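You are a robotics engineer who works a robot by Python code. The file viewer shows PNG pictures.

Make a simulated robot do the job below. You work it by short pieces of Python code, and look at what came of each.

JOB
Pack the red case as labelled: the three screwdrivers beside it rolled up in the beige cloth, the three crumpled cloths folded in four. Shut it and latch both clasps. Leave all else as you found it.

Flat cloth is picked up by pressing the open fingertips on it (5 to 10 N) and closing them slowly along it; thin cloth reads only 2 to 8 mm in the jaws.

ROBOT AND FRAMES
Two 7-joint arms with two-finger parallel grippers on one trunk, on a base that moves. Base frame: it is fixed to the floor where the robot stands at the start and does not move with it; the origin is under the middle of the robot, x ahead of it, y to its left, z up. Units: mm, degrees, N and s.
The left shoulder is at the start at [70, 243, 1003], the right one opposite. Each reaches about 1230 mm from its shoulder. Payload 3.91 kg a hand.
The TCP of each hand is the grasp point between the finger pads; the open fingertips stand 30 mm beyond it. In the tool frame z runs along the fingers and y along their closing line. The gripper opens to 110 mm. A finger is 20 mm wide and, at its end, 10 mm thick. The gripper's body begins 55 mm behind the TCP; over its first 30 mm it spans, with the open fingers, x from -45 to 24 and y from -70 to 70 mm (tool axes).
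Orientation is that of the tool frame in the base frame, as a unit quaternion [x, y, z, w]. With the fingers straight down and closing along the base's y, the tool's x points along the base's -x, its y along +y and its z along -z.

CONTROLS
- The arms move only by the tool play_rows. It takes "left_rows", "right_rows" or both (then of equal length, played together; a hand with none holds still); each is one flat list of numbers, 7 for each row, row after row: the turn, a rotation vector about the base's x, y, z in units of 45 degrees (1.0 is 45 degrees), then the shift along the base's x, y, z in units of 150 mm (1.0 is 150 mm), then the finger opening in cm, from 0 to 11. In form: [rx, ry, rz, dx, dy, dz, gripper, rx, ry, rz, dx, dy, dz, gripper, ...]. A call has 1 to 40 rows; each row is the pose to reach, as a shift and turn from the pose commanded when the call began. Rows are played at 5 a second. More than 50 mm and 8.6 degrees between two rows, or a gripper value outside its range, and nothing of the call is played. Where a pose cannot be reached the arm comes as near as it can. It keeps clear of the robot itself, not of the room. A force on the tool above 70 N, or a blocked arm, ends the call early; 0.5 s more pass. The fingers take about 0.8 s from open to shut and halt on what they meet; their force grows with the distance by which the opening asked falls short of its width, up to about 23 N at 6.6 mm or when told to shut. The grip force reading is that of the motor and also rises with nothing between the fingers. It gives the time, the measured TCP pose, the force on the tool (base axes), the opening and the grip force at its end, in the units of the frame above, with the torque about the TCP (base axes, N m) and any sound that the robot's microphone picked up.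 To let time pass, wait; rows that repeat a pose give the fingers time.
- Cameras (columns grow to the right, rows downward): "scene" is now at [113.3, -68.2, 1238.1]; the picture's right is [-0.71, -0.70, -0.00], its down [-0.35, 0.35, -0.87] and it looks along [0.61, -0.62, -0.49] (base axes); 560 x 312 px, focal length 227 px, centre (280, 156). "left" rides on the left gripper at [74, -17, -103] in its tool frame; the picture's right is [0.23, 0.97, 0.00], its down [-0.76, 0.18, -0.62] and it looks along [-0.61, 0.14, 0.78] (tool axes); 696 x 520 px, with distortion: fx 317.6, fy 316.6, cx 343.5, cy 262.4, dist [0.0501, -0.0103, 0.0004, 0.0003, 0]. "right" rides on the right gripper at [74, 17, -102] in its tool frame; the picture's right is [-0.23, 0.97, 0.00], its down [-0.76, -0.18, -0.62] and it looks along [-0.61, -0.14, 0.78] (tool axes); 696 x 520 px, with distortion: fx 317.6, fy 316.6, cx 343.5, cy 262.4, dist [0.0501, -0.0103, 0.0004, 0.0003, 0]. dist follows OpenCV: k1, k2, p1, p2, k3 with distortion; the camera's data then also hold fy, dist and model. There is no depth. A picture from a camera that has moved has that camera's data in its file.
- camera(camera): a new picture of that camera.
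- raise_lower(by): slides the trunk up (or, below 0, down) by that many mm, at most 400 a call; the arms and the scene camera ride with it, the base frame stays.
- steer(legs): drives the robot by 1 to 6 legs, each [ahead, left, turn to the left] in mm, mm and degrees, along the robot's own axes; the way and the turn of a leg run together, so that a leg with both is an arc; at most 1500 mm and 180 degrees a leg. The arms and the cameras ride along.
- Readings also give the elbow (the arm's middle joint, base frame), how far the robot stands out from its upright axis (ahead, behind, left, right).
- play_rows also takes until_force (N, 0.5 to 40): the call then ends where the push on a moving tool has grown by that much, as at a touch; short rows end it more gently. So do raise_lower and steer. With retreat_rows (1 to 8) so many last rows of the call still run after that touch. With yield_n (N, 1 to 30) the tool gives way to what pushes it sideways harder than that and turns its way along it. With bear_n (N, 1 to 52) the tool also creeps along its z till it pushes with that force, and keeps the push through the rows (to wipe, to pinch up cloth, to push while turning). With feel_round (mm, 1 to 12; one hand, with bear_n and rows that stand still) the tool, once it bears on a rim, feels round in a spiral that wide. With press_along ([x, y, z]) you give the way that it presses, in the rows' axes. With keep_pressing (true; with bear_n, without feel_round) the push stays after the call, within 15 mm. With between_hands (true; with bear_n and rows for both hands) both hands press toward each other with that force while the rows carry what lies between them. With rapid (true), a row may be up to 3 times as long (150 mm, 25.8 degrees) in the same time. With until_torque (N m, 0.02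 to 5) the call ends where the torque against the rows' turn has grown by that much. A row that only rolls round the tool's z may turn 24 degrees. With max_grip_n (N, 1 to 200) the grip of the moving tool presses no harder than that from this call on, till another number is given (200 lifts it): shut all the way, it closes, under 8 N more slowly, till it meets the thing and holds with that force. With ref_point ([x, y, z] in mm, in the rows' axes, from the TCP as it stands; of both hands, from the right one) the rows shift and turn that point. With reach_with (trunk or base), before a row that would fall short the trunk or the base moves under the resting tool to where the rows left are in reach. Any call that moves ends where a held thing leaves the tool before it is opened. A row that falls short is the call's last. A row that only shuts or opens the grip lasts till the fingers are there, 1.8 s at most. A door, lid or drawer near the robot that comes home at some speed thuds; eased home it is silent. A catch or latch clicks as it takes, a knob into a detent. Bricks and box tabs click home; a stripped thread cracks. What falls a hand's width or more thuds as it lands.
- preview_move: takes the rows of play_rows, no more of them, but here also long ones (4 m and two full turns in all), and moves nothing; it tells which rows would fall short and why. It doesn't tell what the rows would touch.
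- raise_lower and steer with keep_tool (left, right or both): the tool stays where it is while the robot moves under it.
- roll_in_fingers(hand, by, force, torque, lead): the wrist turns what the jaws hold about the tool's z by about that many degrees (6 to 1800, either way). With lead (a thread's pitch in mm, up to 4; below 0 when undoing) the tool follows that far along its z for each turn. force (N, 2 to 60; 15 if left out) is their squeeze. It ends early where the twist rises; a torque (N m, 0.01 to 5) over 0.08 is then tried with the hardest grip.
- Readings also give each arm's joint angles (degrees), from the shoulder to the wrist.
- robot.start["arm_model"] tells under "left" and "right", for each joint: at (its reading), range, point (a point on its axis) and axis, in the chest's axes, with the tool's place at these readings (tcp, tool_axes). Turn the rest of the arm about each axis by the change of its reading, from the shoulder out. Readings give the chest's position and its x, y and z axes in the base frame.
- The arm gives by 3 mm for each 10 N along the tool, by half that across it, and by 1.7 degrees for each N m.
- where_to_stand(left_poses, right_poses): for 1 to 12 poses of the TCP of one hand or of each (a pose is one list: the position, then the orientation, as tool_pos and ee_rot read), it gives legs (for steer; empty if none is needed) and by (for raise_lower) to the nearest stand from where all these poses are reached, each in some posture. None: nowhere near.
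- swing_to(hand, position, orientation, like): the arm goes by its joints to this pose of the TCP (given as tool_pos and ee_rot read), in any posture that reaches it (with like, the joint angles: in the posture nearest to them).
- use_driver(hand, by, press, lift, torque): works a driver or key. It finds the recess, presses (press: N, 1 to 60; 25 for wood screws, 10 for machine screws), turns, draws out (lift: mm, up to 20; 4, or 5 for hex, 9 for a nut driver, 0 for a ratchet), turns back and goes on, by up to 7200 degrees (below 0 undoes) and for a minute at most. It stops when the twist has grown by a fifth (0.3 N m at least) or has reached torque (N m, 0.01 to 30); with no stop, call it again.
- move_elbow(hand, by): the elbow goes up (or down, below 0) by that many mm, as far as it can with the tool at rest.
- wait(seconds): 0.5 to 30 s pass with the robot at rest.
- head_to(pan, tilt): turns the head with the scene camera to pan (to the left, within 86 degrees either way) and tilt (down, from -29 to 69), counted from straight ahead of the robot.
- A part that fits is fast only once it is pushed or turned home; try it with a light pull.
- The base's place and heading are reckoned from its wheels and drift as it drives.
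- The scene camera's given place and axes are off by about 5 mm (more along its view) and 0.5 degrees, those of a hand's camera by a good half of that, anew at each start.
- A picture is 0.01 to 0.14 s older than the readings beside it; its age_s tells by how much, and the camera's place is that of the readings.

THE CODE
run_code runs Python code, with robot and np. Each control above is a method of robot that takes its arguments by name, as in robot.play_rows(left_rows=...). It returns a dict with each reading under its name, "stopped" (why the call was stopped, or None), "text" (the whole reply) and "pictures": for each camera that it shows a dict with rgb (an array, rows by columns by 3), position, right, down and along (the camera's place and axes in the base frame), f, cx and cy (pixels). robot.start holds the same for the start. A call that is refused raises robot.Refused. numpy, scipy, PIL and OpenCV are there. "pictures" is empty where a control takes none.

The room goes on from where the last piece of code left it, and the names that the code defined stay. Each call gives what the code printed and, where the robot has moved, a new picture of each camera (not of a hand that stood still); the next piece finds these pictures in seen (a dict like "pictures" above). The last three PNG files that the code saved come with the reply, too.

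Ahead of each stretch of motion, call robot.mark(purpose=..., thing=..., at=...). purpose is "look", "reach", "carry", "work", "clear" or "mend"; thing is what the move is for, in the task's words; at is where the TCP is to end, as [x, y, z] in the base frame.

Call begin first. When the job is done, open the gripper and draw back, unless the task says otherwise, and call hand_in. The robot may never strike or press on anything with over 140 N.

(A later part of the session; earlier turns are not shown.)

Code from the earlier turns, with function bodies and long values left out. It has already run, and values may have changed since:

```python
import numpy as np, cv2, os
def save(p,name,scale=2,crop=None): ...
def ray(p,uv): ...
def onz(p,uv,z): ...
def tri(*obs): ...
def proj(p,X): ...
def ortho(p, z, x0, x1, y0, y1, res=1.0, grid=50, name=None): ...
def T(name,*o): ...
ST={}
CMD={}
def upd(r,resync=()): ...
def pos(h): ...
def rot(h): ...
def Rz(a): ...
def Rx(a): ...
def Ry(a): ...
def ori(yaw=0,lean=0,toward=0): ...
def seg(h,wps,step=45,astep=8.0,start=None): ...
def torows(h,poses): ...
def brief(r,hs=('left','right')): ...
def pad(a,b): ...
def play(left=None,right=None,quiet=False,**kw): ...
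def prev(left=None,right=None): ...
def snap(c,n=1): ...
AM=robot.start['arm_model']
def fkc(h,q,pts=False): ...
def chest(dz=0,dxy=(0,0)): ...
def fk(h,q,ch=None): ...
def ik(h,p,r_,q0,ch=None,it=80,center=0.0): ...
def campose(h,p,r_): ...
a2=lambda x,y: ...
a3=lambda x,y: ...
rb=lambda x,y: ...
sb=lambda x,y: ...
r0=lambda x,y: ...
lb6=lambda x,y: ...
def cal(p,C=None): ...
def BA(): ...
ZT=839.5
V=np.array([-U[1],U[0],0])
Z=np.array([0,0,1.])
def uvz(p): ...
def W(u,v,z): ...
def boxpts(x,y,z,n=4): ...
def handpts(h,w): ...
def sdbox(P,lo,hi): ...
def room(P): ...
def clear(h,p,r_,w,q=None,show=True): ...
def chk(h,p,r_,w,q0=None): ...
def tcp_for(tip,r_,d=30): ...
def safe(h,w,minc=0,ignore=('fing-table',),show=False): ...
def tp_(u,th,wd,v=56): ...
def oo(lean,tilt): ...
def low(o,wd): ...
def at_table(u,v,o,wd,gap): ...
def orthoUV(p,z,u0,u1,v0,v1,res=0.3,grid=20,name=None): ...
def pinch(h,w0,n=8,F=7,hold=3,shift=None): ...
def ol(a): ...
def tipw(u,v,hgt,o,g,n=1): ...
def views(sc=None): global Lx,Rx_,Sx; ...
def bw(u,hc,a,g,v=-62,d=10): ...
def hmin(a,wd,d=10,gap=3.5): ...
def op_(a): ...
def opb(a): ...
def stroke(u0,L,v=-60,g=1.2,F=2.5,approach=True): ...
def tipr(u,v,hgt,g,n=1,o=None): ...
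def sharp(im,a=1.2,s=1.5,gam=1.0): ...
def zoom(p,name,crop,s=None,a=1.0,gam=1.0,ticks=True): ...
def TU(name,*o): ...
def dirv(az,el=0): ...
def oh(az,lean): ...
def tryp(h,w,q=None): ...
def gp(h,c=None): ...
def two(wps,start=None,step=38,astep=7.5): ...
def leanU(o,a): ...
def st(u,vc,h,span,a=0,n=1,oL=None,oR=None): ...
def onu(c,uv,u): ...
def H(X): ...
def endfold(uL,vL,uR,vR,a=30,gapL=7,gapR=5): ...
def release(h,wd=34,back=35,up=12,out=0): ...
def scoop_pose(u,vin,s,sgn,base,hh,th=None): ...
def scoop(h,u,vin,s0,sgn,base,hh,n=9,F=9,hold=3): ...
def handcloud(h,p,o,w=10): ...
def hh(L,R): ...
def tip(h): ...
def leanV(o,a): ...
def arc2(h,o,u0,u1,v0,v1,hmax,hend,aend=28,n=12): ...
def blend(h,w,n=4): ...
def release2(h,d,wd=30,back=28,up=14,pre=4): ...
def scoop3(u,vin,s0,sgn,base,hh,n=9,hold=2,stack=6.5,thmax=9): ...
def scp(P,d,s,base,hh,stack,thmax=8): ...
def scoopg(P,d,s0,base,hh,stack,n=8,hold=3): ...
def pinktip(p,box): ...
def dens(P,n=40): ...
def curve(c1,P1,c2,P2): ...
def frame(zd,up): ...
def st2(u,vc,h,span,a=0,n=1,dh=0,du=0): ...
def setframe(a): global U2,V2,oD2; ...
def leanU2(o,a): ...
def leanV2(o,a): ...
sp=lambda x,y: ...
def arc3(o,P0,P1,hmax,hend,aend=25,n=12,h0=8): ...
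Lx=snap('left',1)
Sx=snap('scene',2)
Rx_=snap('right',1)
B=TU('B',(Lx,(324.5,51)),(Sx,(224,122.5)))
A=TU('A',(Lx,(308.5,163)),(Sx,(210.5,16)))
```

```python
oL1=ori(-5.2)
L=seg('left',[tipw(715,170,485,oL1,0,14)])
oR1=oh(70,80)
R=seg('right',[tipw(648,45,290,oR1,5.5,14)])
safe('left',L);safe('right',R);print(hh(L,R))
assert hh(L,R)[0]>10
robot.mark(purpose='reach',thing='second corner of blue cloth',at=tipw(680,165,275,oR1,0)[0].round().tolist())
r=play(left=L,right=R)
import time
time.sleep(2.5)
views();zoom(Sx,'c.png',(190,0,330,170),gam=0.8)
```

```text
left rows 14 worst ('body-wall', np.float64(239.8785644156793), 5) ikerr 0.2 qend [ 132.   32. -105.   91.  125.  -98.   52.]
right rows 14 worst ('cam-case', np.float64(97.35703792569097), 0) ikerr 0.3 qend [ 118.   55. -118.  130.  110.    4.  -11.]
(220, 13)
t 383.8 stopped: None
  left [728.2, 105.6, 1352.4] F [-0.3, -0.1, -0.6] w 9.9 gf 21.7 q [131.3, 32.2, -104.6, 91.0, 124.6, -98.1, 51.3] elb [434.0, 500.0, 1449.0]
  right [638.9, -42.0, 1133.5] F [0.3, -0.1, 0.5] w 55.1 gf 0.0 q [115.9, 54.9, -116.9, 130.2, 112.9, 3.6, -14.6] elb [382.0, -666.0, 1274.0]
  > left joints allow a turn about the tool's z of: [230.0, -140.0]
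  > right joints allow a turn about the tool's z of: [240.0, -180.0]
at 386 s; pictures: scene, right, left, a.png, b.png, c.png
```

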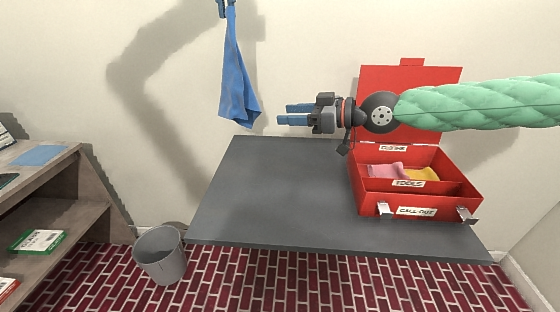

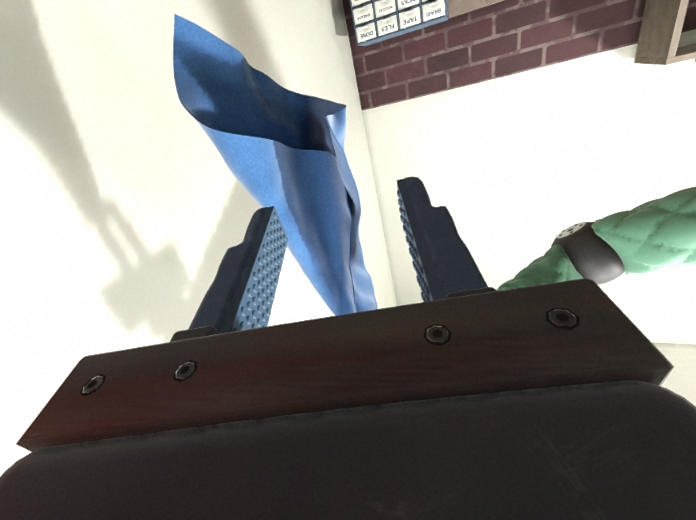

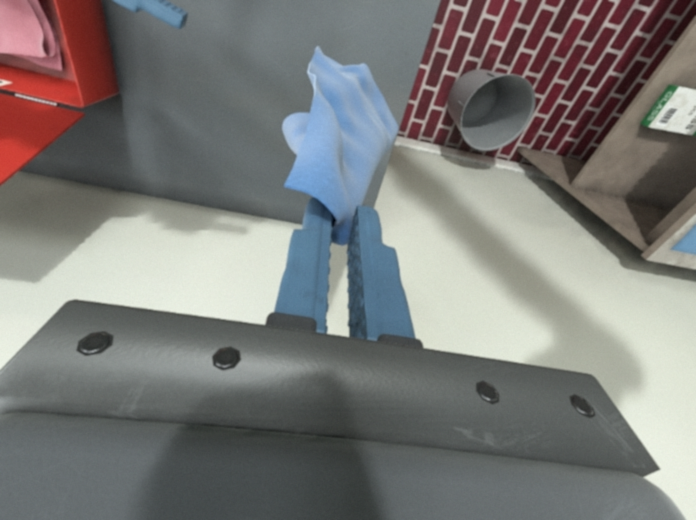

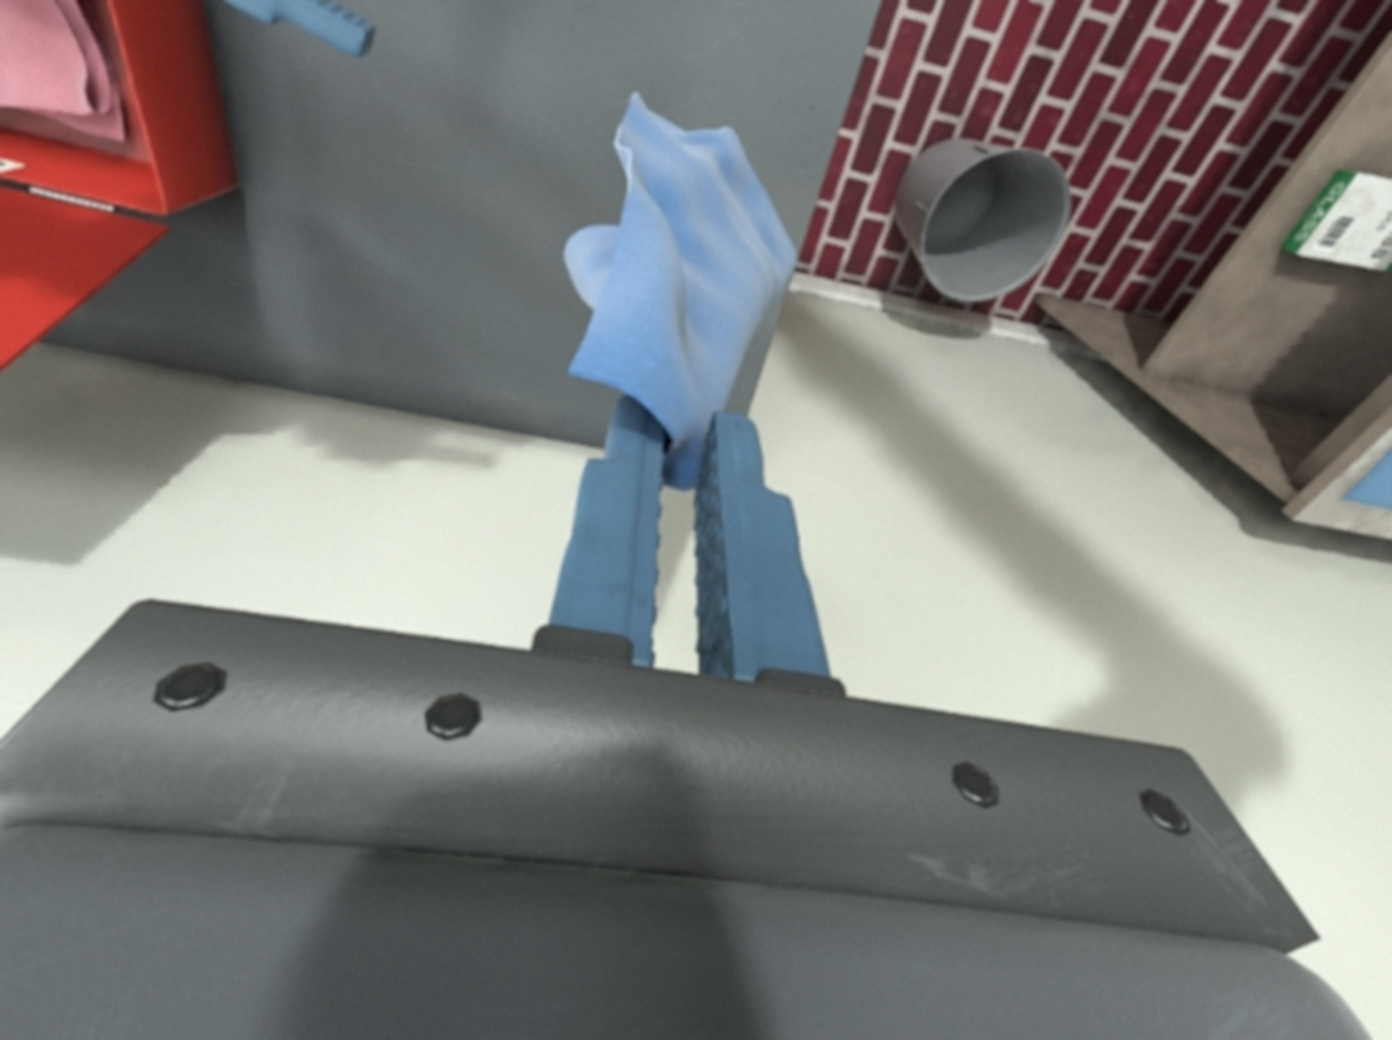

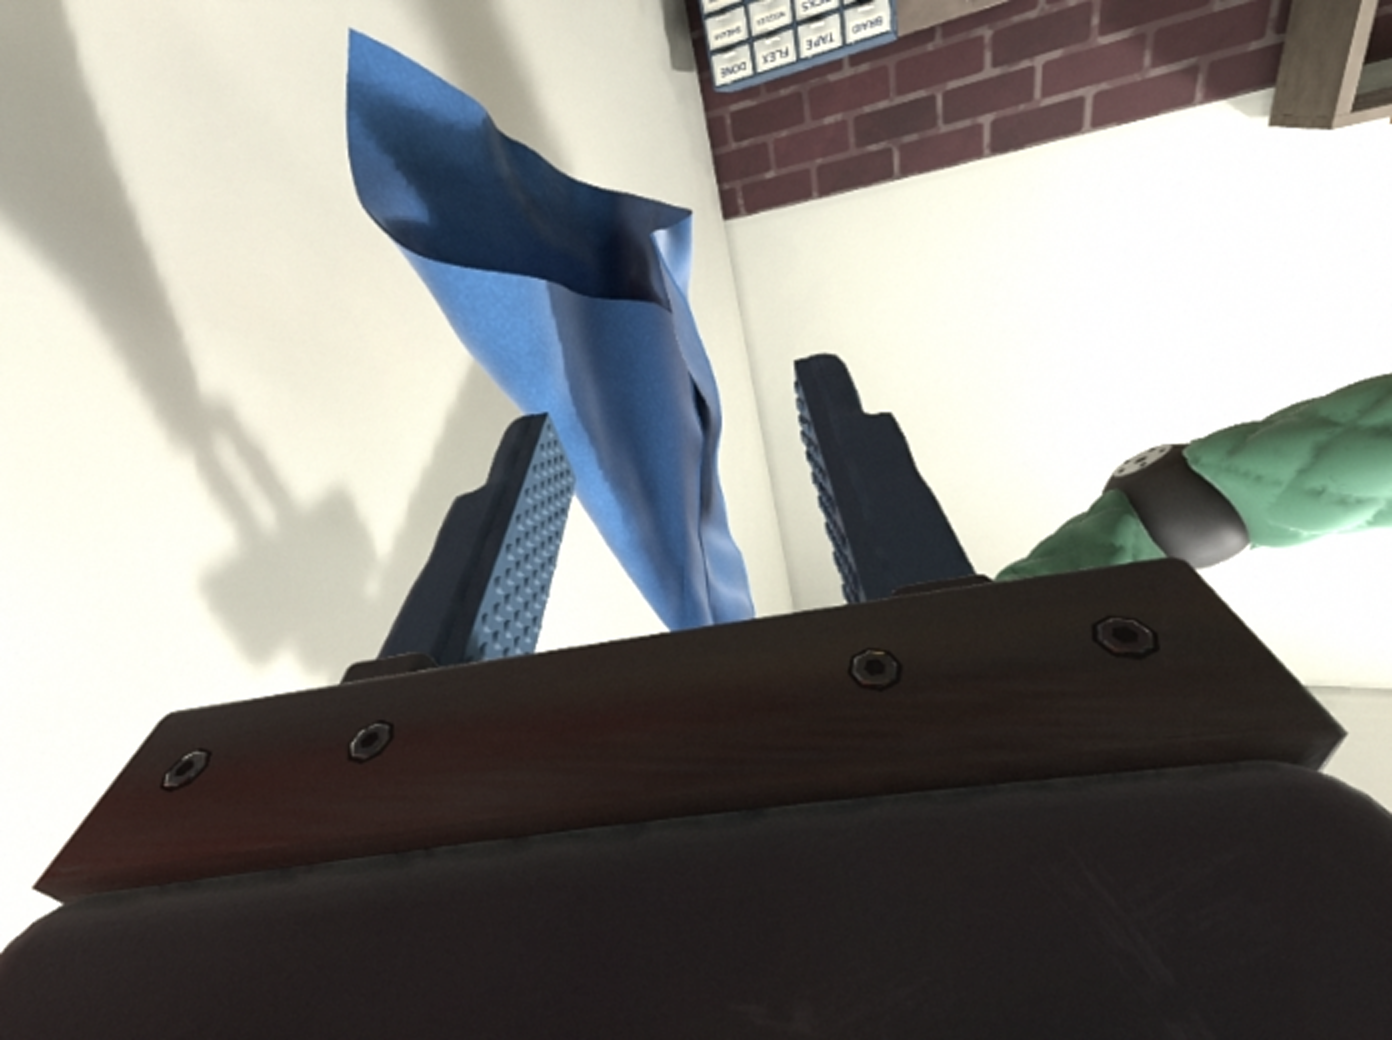

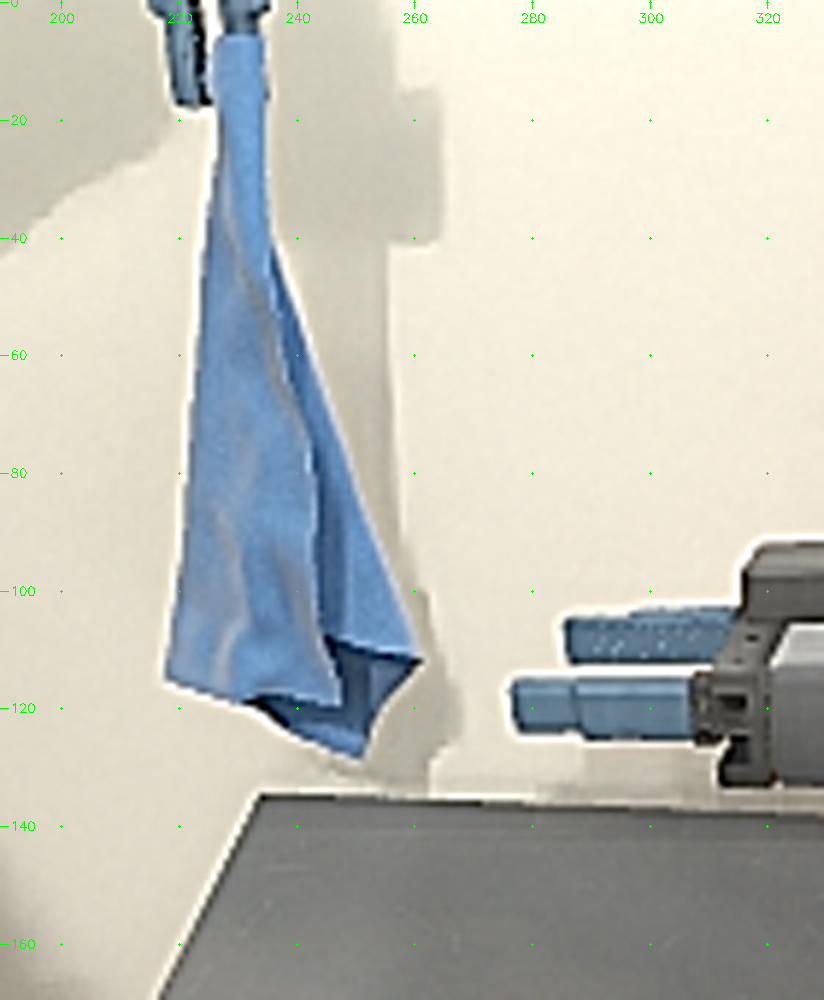

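```python
Lx=snap('left',3);Rx_=snap('right',3);Sx=snap('scene',4)
zoom(Lx,'a.png',(275,30,410,200),gam=1.0)
zoom(Rx_,'b.png',(260,70,390,240),gam=0.6)
zoom(Sx,'c.png',(205,65,275,135),gam=0.9)
```

```text
at 386 s; pictures: a.png, b.png, c.png
```

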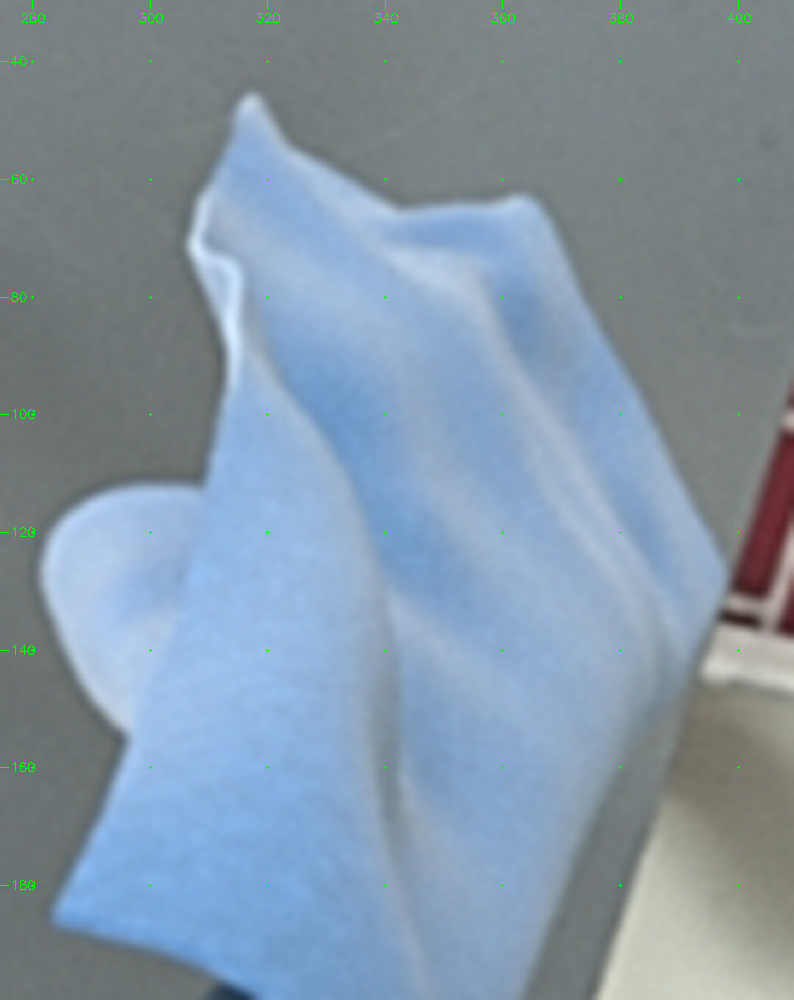

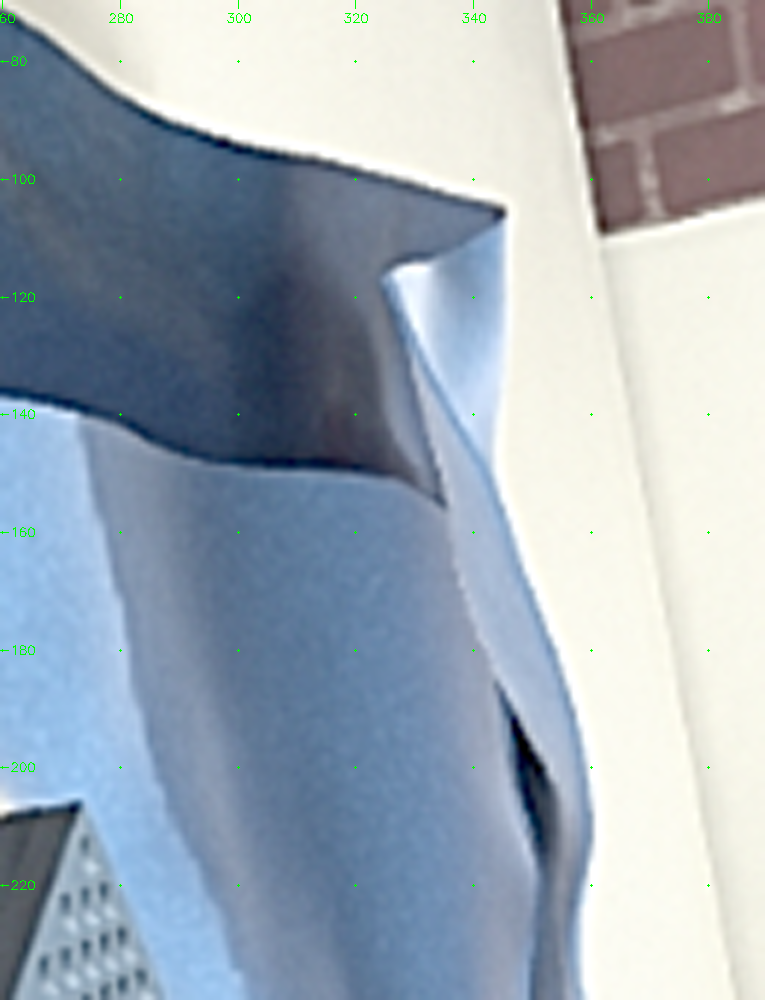

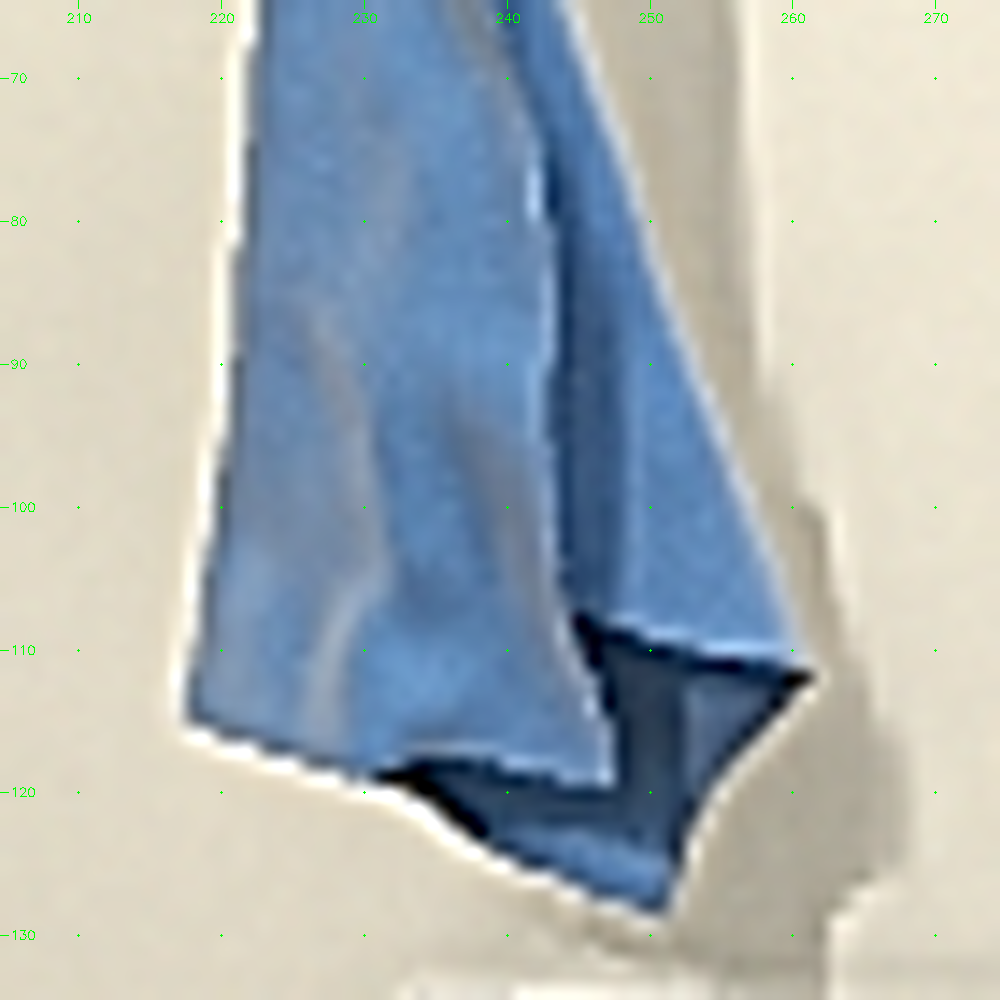

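```python
B=TU('B',(Lx,(317.5,46)),(Rx_,(325,116)),(Sx,(247.3,119.3)))
B=TU('B',(Lx,(317.5,46)),(Rx_,(325,116)))
print('bottom')
Eb=curve(Lx,[(320,50),(323,54),(332,59),(342,65),(352,64.5),(364,63)],Rx_,[(325,116),(328,114),(336,112),(342,108),(345.5,105.5)])
print('bottom via scene')
curve(Sx,[(244,119),(240,118),(236,117.3),(230,119),(224,117),(217.5,114.5)],Lx,[(317.5,46),(323,54),(342,65),(364,63),(380,95),(398,128)])
print('e1')
E1=curve(Rx_,[(330,130),(336,140),(343,150),(350,168),(356,186),(360,208)],Sx,[(247.3,119.3),(246.5,114),(244,107),(243,98),(243.3,88),(243,76),(240,68)])
print('C edge')
EC=curve(Sx,[(260,111),(255,110.3),(250,109.3),(246,108),(244.5,107.3)],Rx_,[(205,125),(235,134),(260,137),(280,142),(296,148),(325,150),(335,156)])
print(tip('right'))
```

```text
B uvh [680.1 141.8 256.9] [6.8, 5.8, 8.1]
B uvh [678.7 135.3 251.6] [2.2, 2.2]
bottom
   [679.2 138.9 251.3] [0.0, 0.0]
   [681.6 142.2 251.6] [0.0, 0.0]
   [683.5 151.3 251.9] [0.0, 0.0]
   [686.  161.7 252.5] [0.0, 0.0]
   [683.4 171.  252.4] [0.0, 0.0]
   [679.9 182.1 250.7] [0.1, 0.1]
bottom via scene
   [684.  157.8 260.7] [0.2, 0.2]
   [682.5 167.9 263.9] [0.3, 0.3]
   [679.1 177.6 267.1] [0.2, 0.2]
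   [698.5 201.2 251.9] [0.1, 0.1]
   [721.7 225.9 246. ] [0.1, 0.1]
   [727.3 239.8 250.5] [6.1, 6.1]
e1
   [684.9 149.3 262.1] [0.4, 0.4]
   [682.5 149.4 270.2] [0.2, 0.2]
   [678.4 148.6 277.8] [0.1, 0.1]
   [677.  151.6 292.3] [0.0, 0.0]
   [675.4 152.6 307.1] [0.2, 0.2]
   [676.1 152.5 325.8] [0.3, 0.3]
C edge
   [777.6 131.9 241.2] [2.3, 2.3]
   [790.1 148.9 239.6] [0.2, 0.2]
   [766.9 159.  252.7] [0.0, 0.0]
   [771.  171.8 254.7] [0.1, 0.1]
   [774.7 177.2 255.1] [0.0, 0.0]
[648.  45. 290.]
at 386 s; pictures: none, as the robot has not moved
```

```python
p,o=pos('right'),rot('right');wd=ST['right_grip_width']
for s in(1,-1): print(proj(Sx,p+o.apply([0,s*(wd/2+5),30])))
p,o=pos('left'),rot('left');wd=ST['left_grip_width']
for s in(1,-1): print(proj(Sx,p+o.apply([0,s*(wd/2+5),30])))
print('B',proj(Sx,B))
zoom(Sx,'c.png',(270,95,310,130),gam=0.9)
p,o=pos('right'),rot('right');wd=ST['right_grip_width']
print([proj(Lx,p+o.apply([x,s*(wd/2),30])).round(1) for s in(1,-1) for x in(-10,10)])
zoom(Lx,'a.png',(140,0,200,40))
```

```text
[[280.92845514 122.43669436]]
[[289.56861503 111.62762124]]
[[227.87400515  21.74422201]]
[[236.6018401   21.81387813]]
B [[252.25756998 123.3037509 ]]
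[array([[204.2, -82.3]]), array([[208.7, -80. ]]), array([[189.3,  12.7]]), array([[194. ,   9.6]])]
at 386 s; pictures: c.png, a.png
```

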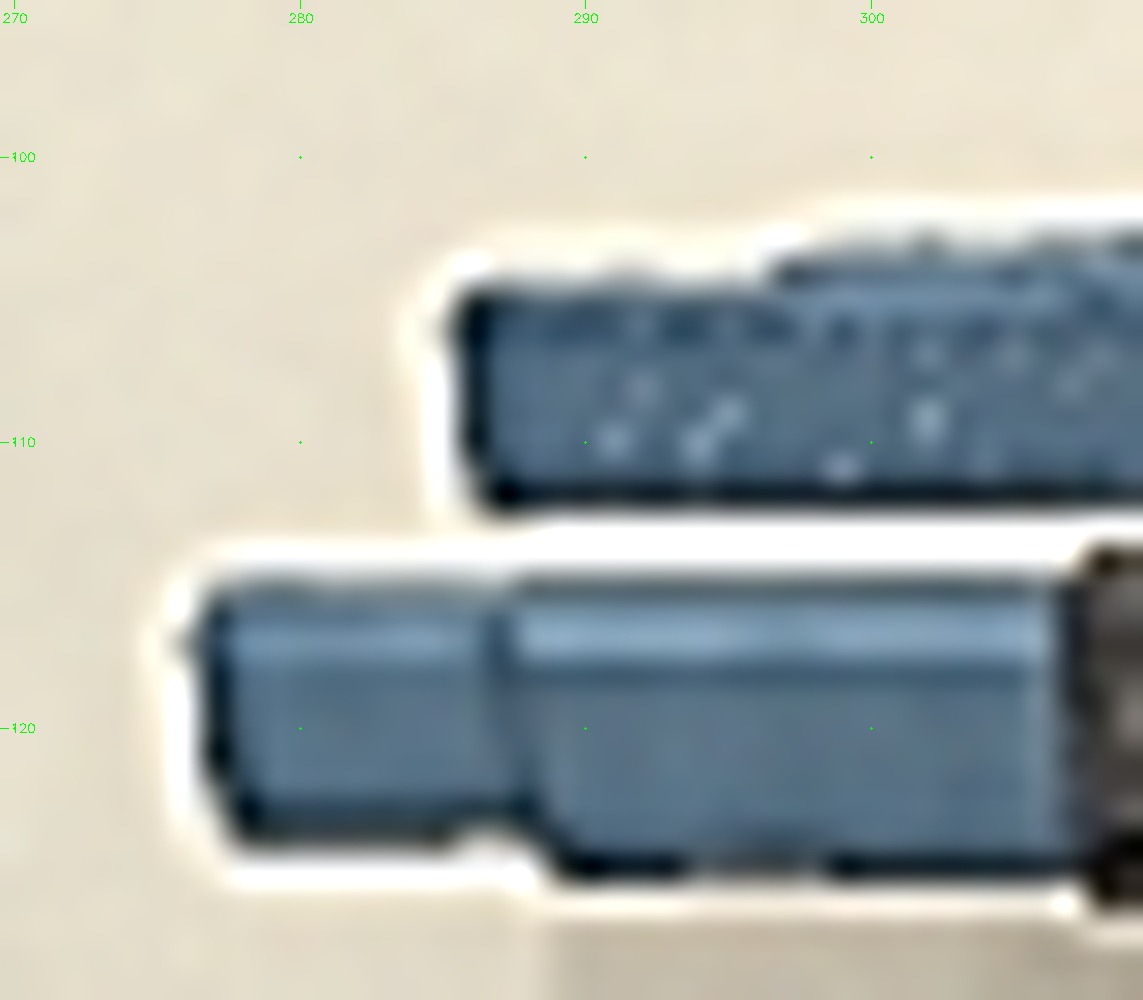

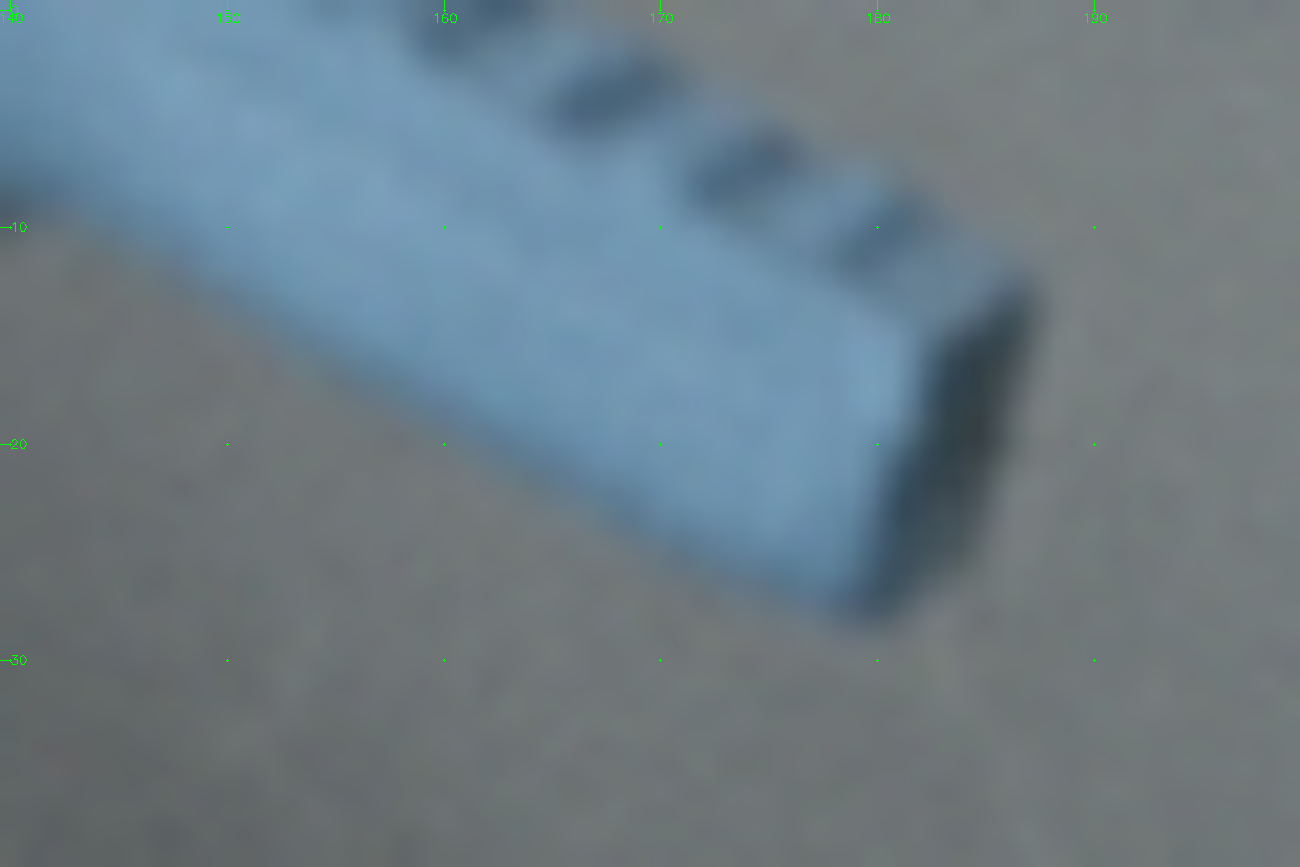

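```python
cL,cR,cS=cal(Lx),cal(Rx_),cal(Sx)
p,o=pos('right'),rot('right');wd=ST['right_grip_width']
for s in(1,-1): print(proj(cS,p+o.apply([0,s*(wd/2+5),30])))
print([proj(cL,p+o.apply([x,s*(wd/2),30])).round(1) for s in(-1,) for x in(-10,10)])
B=TU('B',(cL,(317.5,46)),(cR,(325,116)),(cS,(247.3,119.3)))
B=TU('B',(cL,(317.5,46)),(cR,(325,116)))
Eb=curve(cL,[(320,50),(323,54),(332,59),(342,65),(352,64.5),(364,63)],cR,[(325,116),(328,114),(336,112),(342,108),(345.5,105.5)])
E1=curve(cR,[(330,130),(336,140),(343,150),(350,168),(356,186),(360,208)],cS,[(247.3,119.3),(246.5,114),(244,107),(243,98),(243.3,88),(243,76),(240,68)])
```

```text
[[276.79595515 119.70489358]]
[[285.59714561 108.88076048]]
[array([[186.7,  14.7]]), array([[191.4,  11.5]])]
B uvh [678.5 137.1 254.5] [3.4, 3.2, 1.6]
B uvh [678.1 136.2 253.2] [3.1, 3.1]
   [677.7 140.2 253. ] [0.0, 0.0]
   [680.1 143.4 253.1] [0.0, 0.0]
   [682.  152.3 253.6] [0.0, 0.0]
   [684.5 162.6 254.1] [0.0, 0.0]
   [682.  171.9 253.6] [0.0, 0.0]
   [679.3 182.6 252.3] [0.8, 0.8]
   [681.  138.5 262.7] [0.3, 0.3]
   [678.1 138.1 269.8] [0.3, 0.3]
   [675.1 138.9 277.9] [0.1, 0.1]
   [674.  142.1 291.9] [0.1, 0.1]
   [672.  141.6 305.5] [0.3, 0.3]
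   [672.8 141.3 323.7] [0.1, 0.1]
at 386 s; pictures: none, as the robot has not moved
```

```python
oG=oh(72,86)
zd=oG.apply([0,0,1])
T=W(678.5,137,ZT+254)+zd*27+Z*12
pG=tcp_for(T,oG)
R=seg('right',[(pG-zd*55+Z*2,oG,4.6,3),(pG-zd*12,oG,4.0,2),(pG,oG,3.4,2),(pG,oG,0.0,4)])
safe('right',R);print(hh([CMD['left']+(0,)],R))
r=play(right=R)
views();zoom(Sx,'c.png',(190,0,330,170),gam=0.8)
```

```text
right rows 11 worst ('cam-case', np.float64(125.69165972949001), 0) ikerr 0.0 qend [ 110.   40. -116.  122.  116.   16.  -19.]
(187, 6)
t 389.8 stopped: None
  right [687.5, 72.2, 1104.1] F [0.2, -0.1, 0.3] w 2.0 gf 23.3 q [109.4, 39.7, -115.8, 121.3, 115.9, 15.6, -18.3] elb [488.0, -562.0, 1272.0]
  > right joints allow a turn about the tool's z of: [240.0, -170.0]
at 390 s; pictures: scene, right, a.png, b.png, c.png
```

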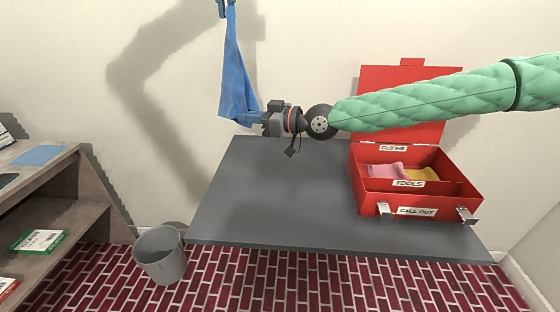

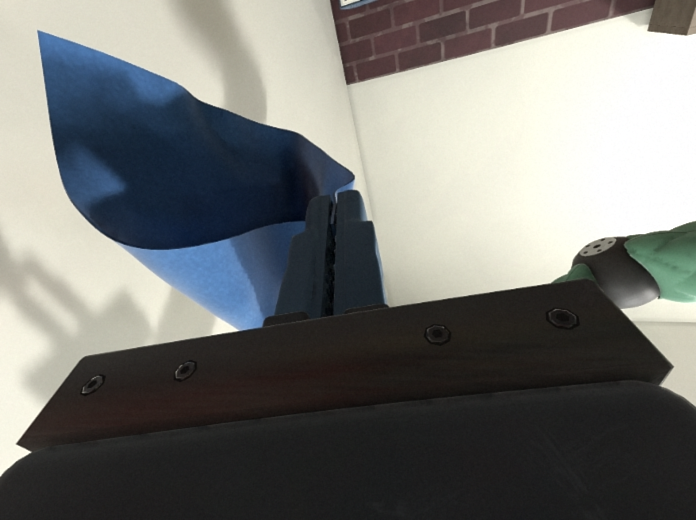

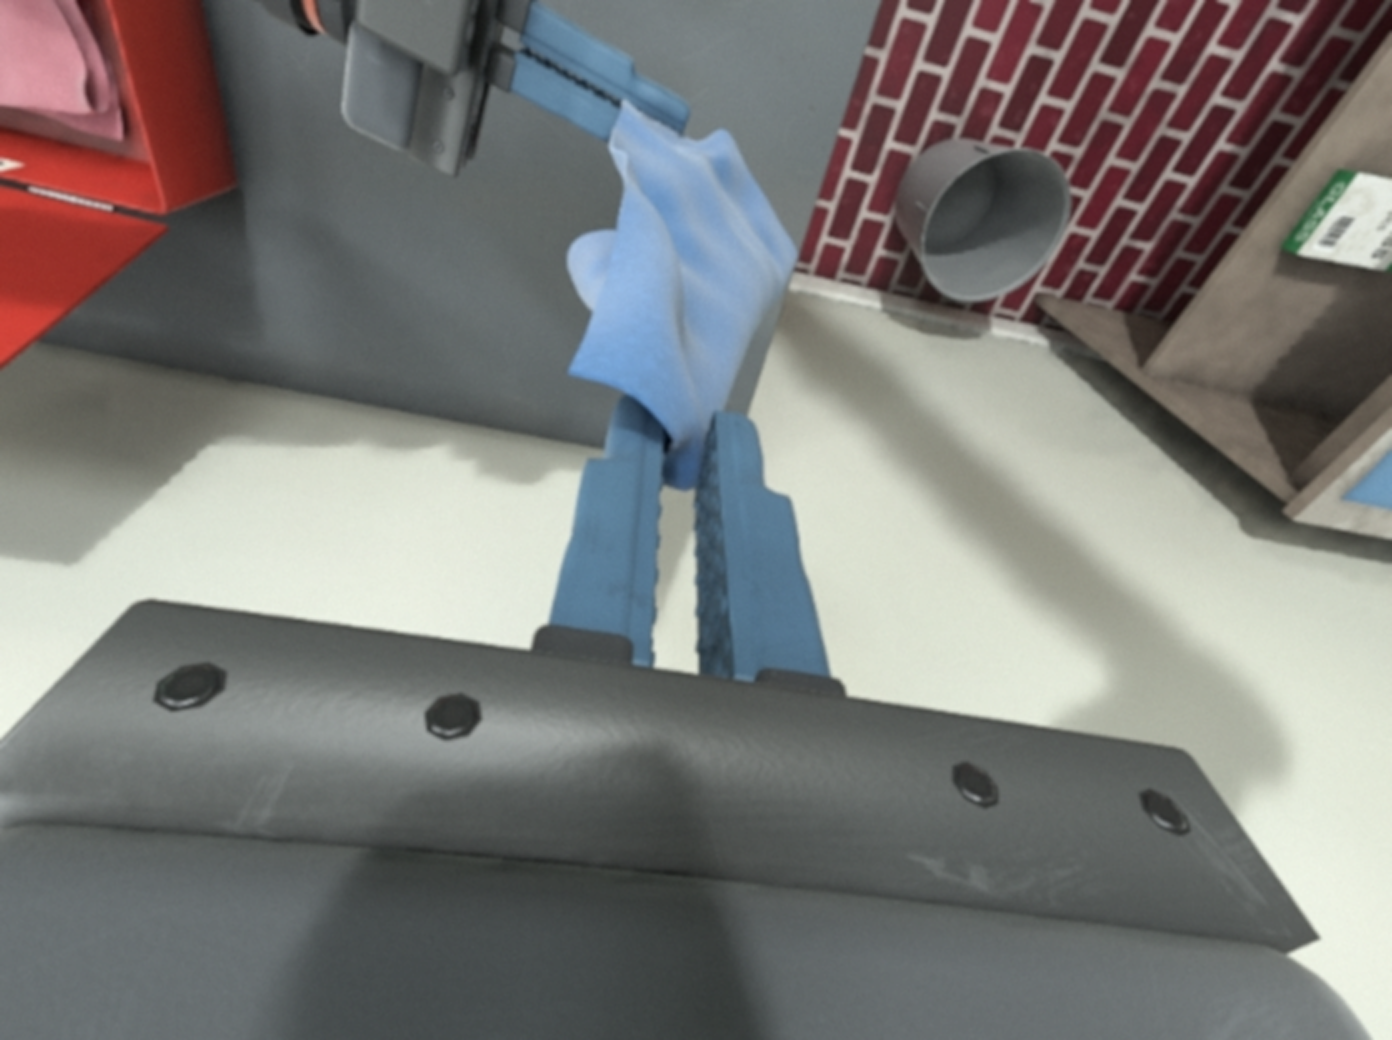

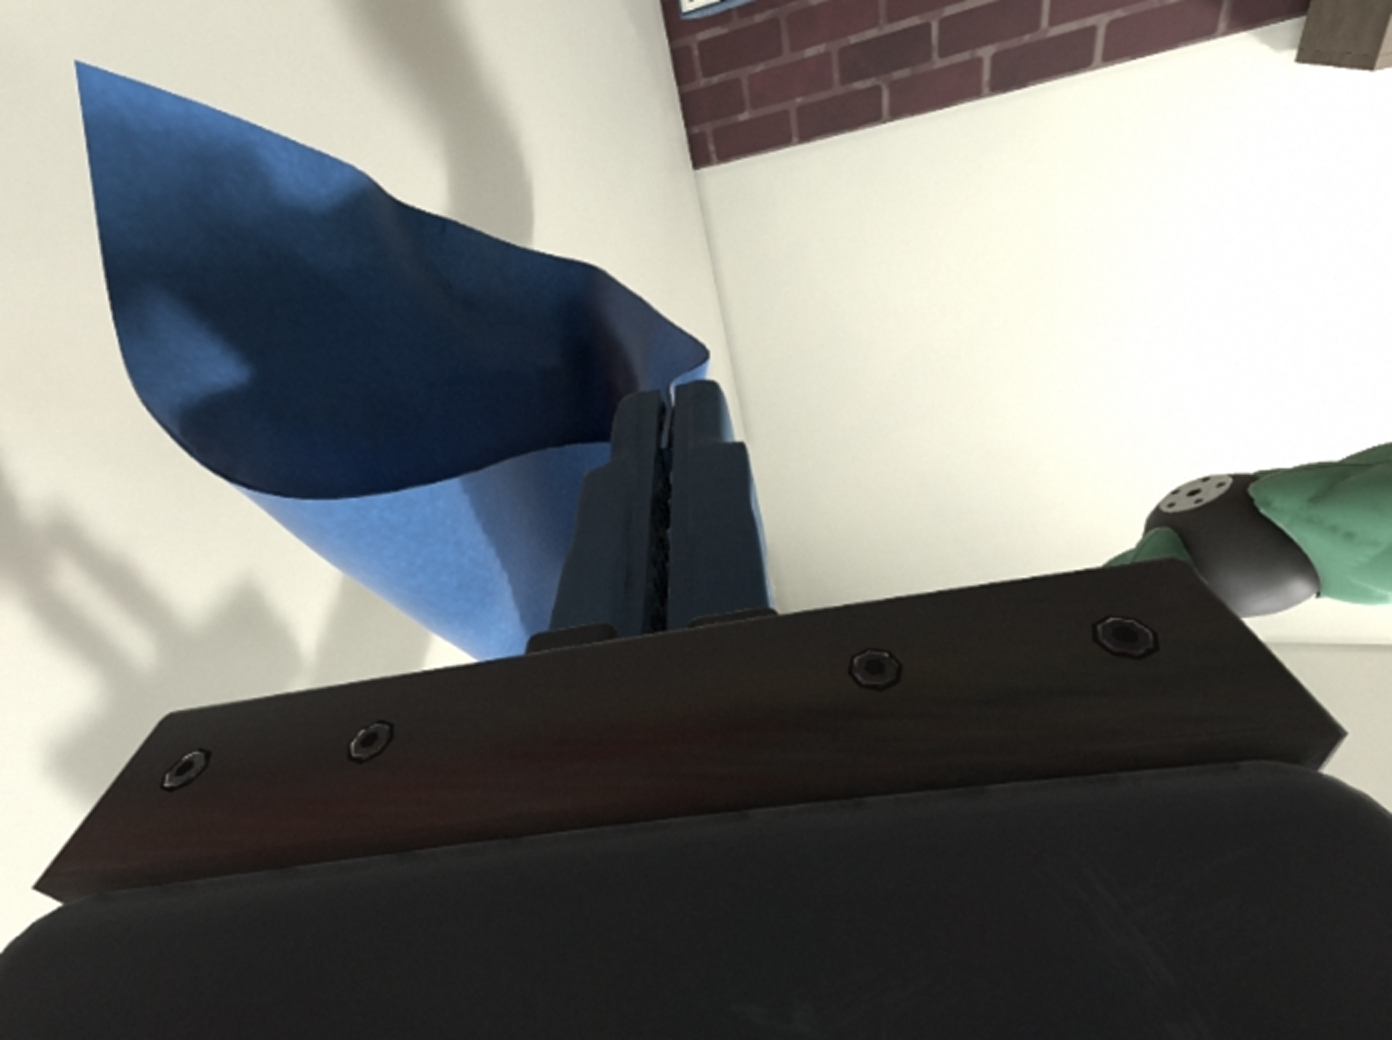

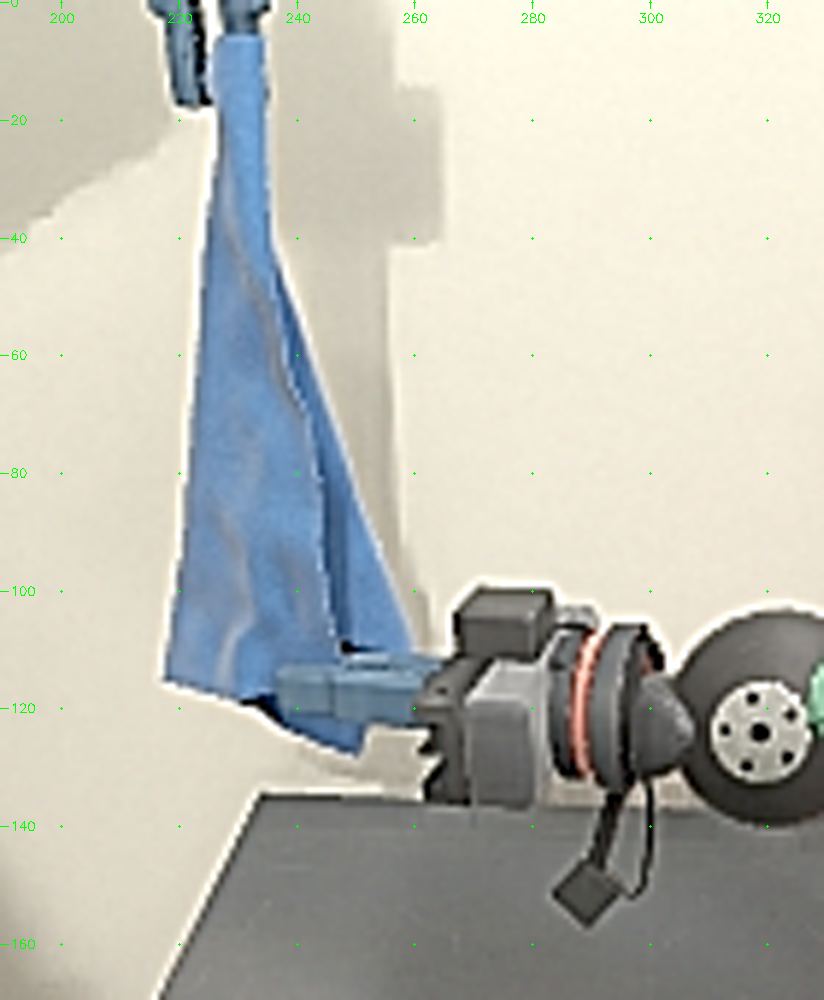

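```python
oL0=ori(76,20,-95.2);oR0=oh(84.8,18)
SP=200
m=W(640,125,ZT+350);d=(V*0.707+Z*0.707)
mid=(m+d*104,m-d*104,ori(35,10,-95.2),oh(80,52))
L,R=two([mid,st(545,90,268,SP)])
print(len(L),hh(L,R),np.linalg.norm(gp('left')-gp('right')))
safe('left',L);safe('right',R)
L2,R2=two([st2(565,95,240,SP),st2(615,95,208,SP),st2(700,95,155,SP,-5),st2(770,95,102,SP,-5),st2(728,95,100,SP,5),st2(675,95,80,SP,18),st2(638,95,48,SP,27),endfold(615,195,615,-5)],start=st(545,90,268,SP)[:4])
print(hh(L2,R2))
for h,a,b in(('left',L,L2),('right',R,R2)):
    print(tryp(h,a+b))
    q=np.array(ST[h+'_joint angles']);qs=[]
    for p_,r_,g_ in a+b: q=ik(h,p_,r_,q)[0];qs.append(q)
    print(np.min(qs,0).round(),np.max(qs,0).round(),AM[h]['range'])
```

```text
12 (125, 11) 225.18808992082154
left rows 12 worst ('body-wall', np.float64(272.15721687606424), 0) ikerr 0.0 qend [ 136.   52. -122.  128.  126.  -63.  138.]
right rows 12 worst ('cam-case', np.float64(156.88342246788554), 2) ikerr 0.1 qend [ 132.   44. -115.  130.  120.  -59.   -9.]
(125, 9)
(array([ 113.,   52., -132.,  134.,   50.,  -39.,  171.]), 0, 'body-table', 44, 16, array([ 409.,  652., 1258.]))
[ 113.   34. -139.   93.   50.  -97.   59.] [ 136.   52. -105.  134.  130.  -32.  171.] [[-66.0, 170.0], [-23.0, 147.0], [-147.0, 147.0], [2.0, 144.0], [-164.0, 164.0], [-115.0, 115.0], [-172.0, 172.0]]
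(array([ 114.,   37., -132.,  136.,   43.,  -51.,   29.]), 0, 'cam-case', 41, 15, array([ 494., -542., 1301.]))
[ 112.   36. -132.  102.   43.  -59.  -31.] [ 132.   49. -109.  136.  120.    8.   29.] [[-66.0, 170.0], [-23.0, 147.0], [-147.0, 147.0], [2.0, 144.0], [-164.0, 164.0], [-115.0, 115.0], [-172.0, 172.0]]
at 390 s; pictures: none, as the robot has not moved
```

```python
oL0=ori(72,20,-95.2)
L,R=two([mid+(6,),st(545,90,268,SP,0,7)])
assert hh(L,R)[0]>10
safe('left',L);safe('right',R)
robot.mark(purpose='work',thing='blue cloth, spread by two corners',at=L[-1][0].round().tolist())
r=play(left=L,right=R)
time.sleep(2)
views();zoom(Sx,'c.png',(160,70,380,260),gam=0.8)
```

```text
left rows 13 worst ('body-wall', np.float64(272.15721687606424), 0) ikerr 0.0 qend [ 136.   52. -121.  128.  126.  -63.  135.]
right rows 13 worst ('cam-case', np.float64(156.88342246788554), 2) ikerr 0.1 qend [ 132.   44. -115.  130.  120.  -59.   -9.]
t 393.7 stopped: None
  left [561.8, 150.2, 1131.5] F [-0.7, -0.2, -0.1] w 2.6 gf 5.4 q [134.5, 52.5, -120.6, 127.5, 125.7, -63.0, 133.8] elb [336.0, 652.0, 1377.0]
  right [540.5, -65.5, 1125.4] F [0.1, 0.1, 0.3] w 2.0 gf 23.1 q [131.3, 44.0, -114.9, 130.1, 118.9, -58.6, -9.2] elb [390.0, -594.0, 1402.0]
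  > left joints allow a turn about the tool's z of: [320.0, -50.0]
  > right joints allow a turn about the tool's z of: [210.0, -170.0]
at 395 s; pictures: scene, right, left, a.png, b.png, c.png
```

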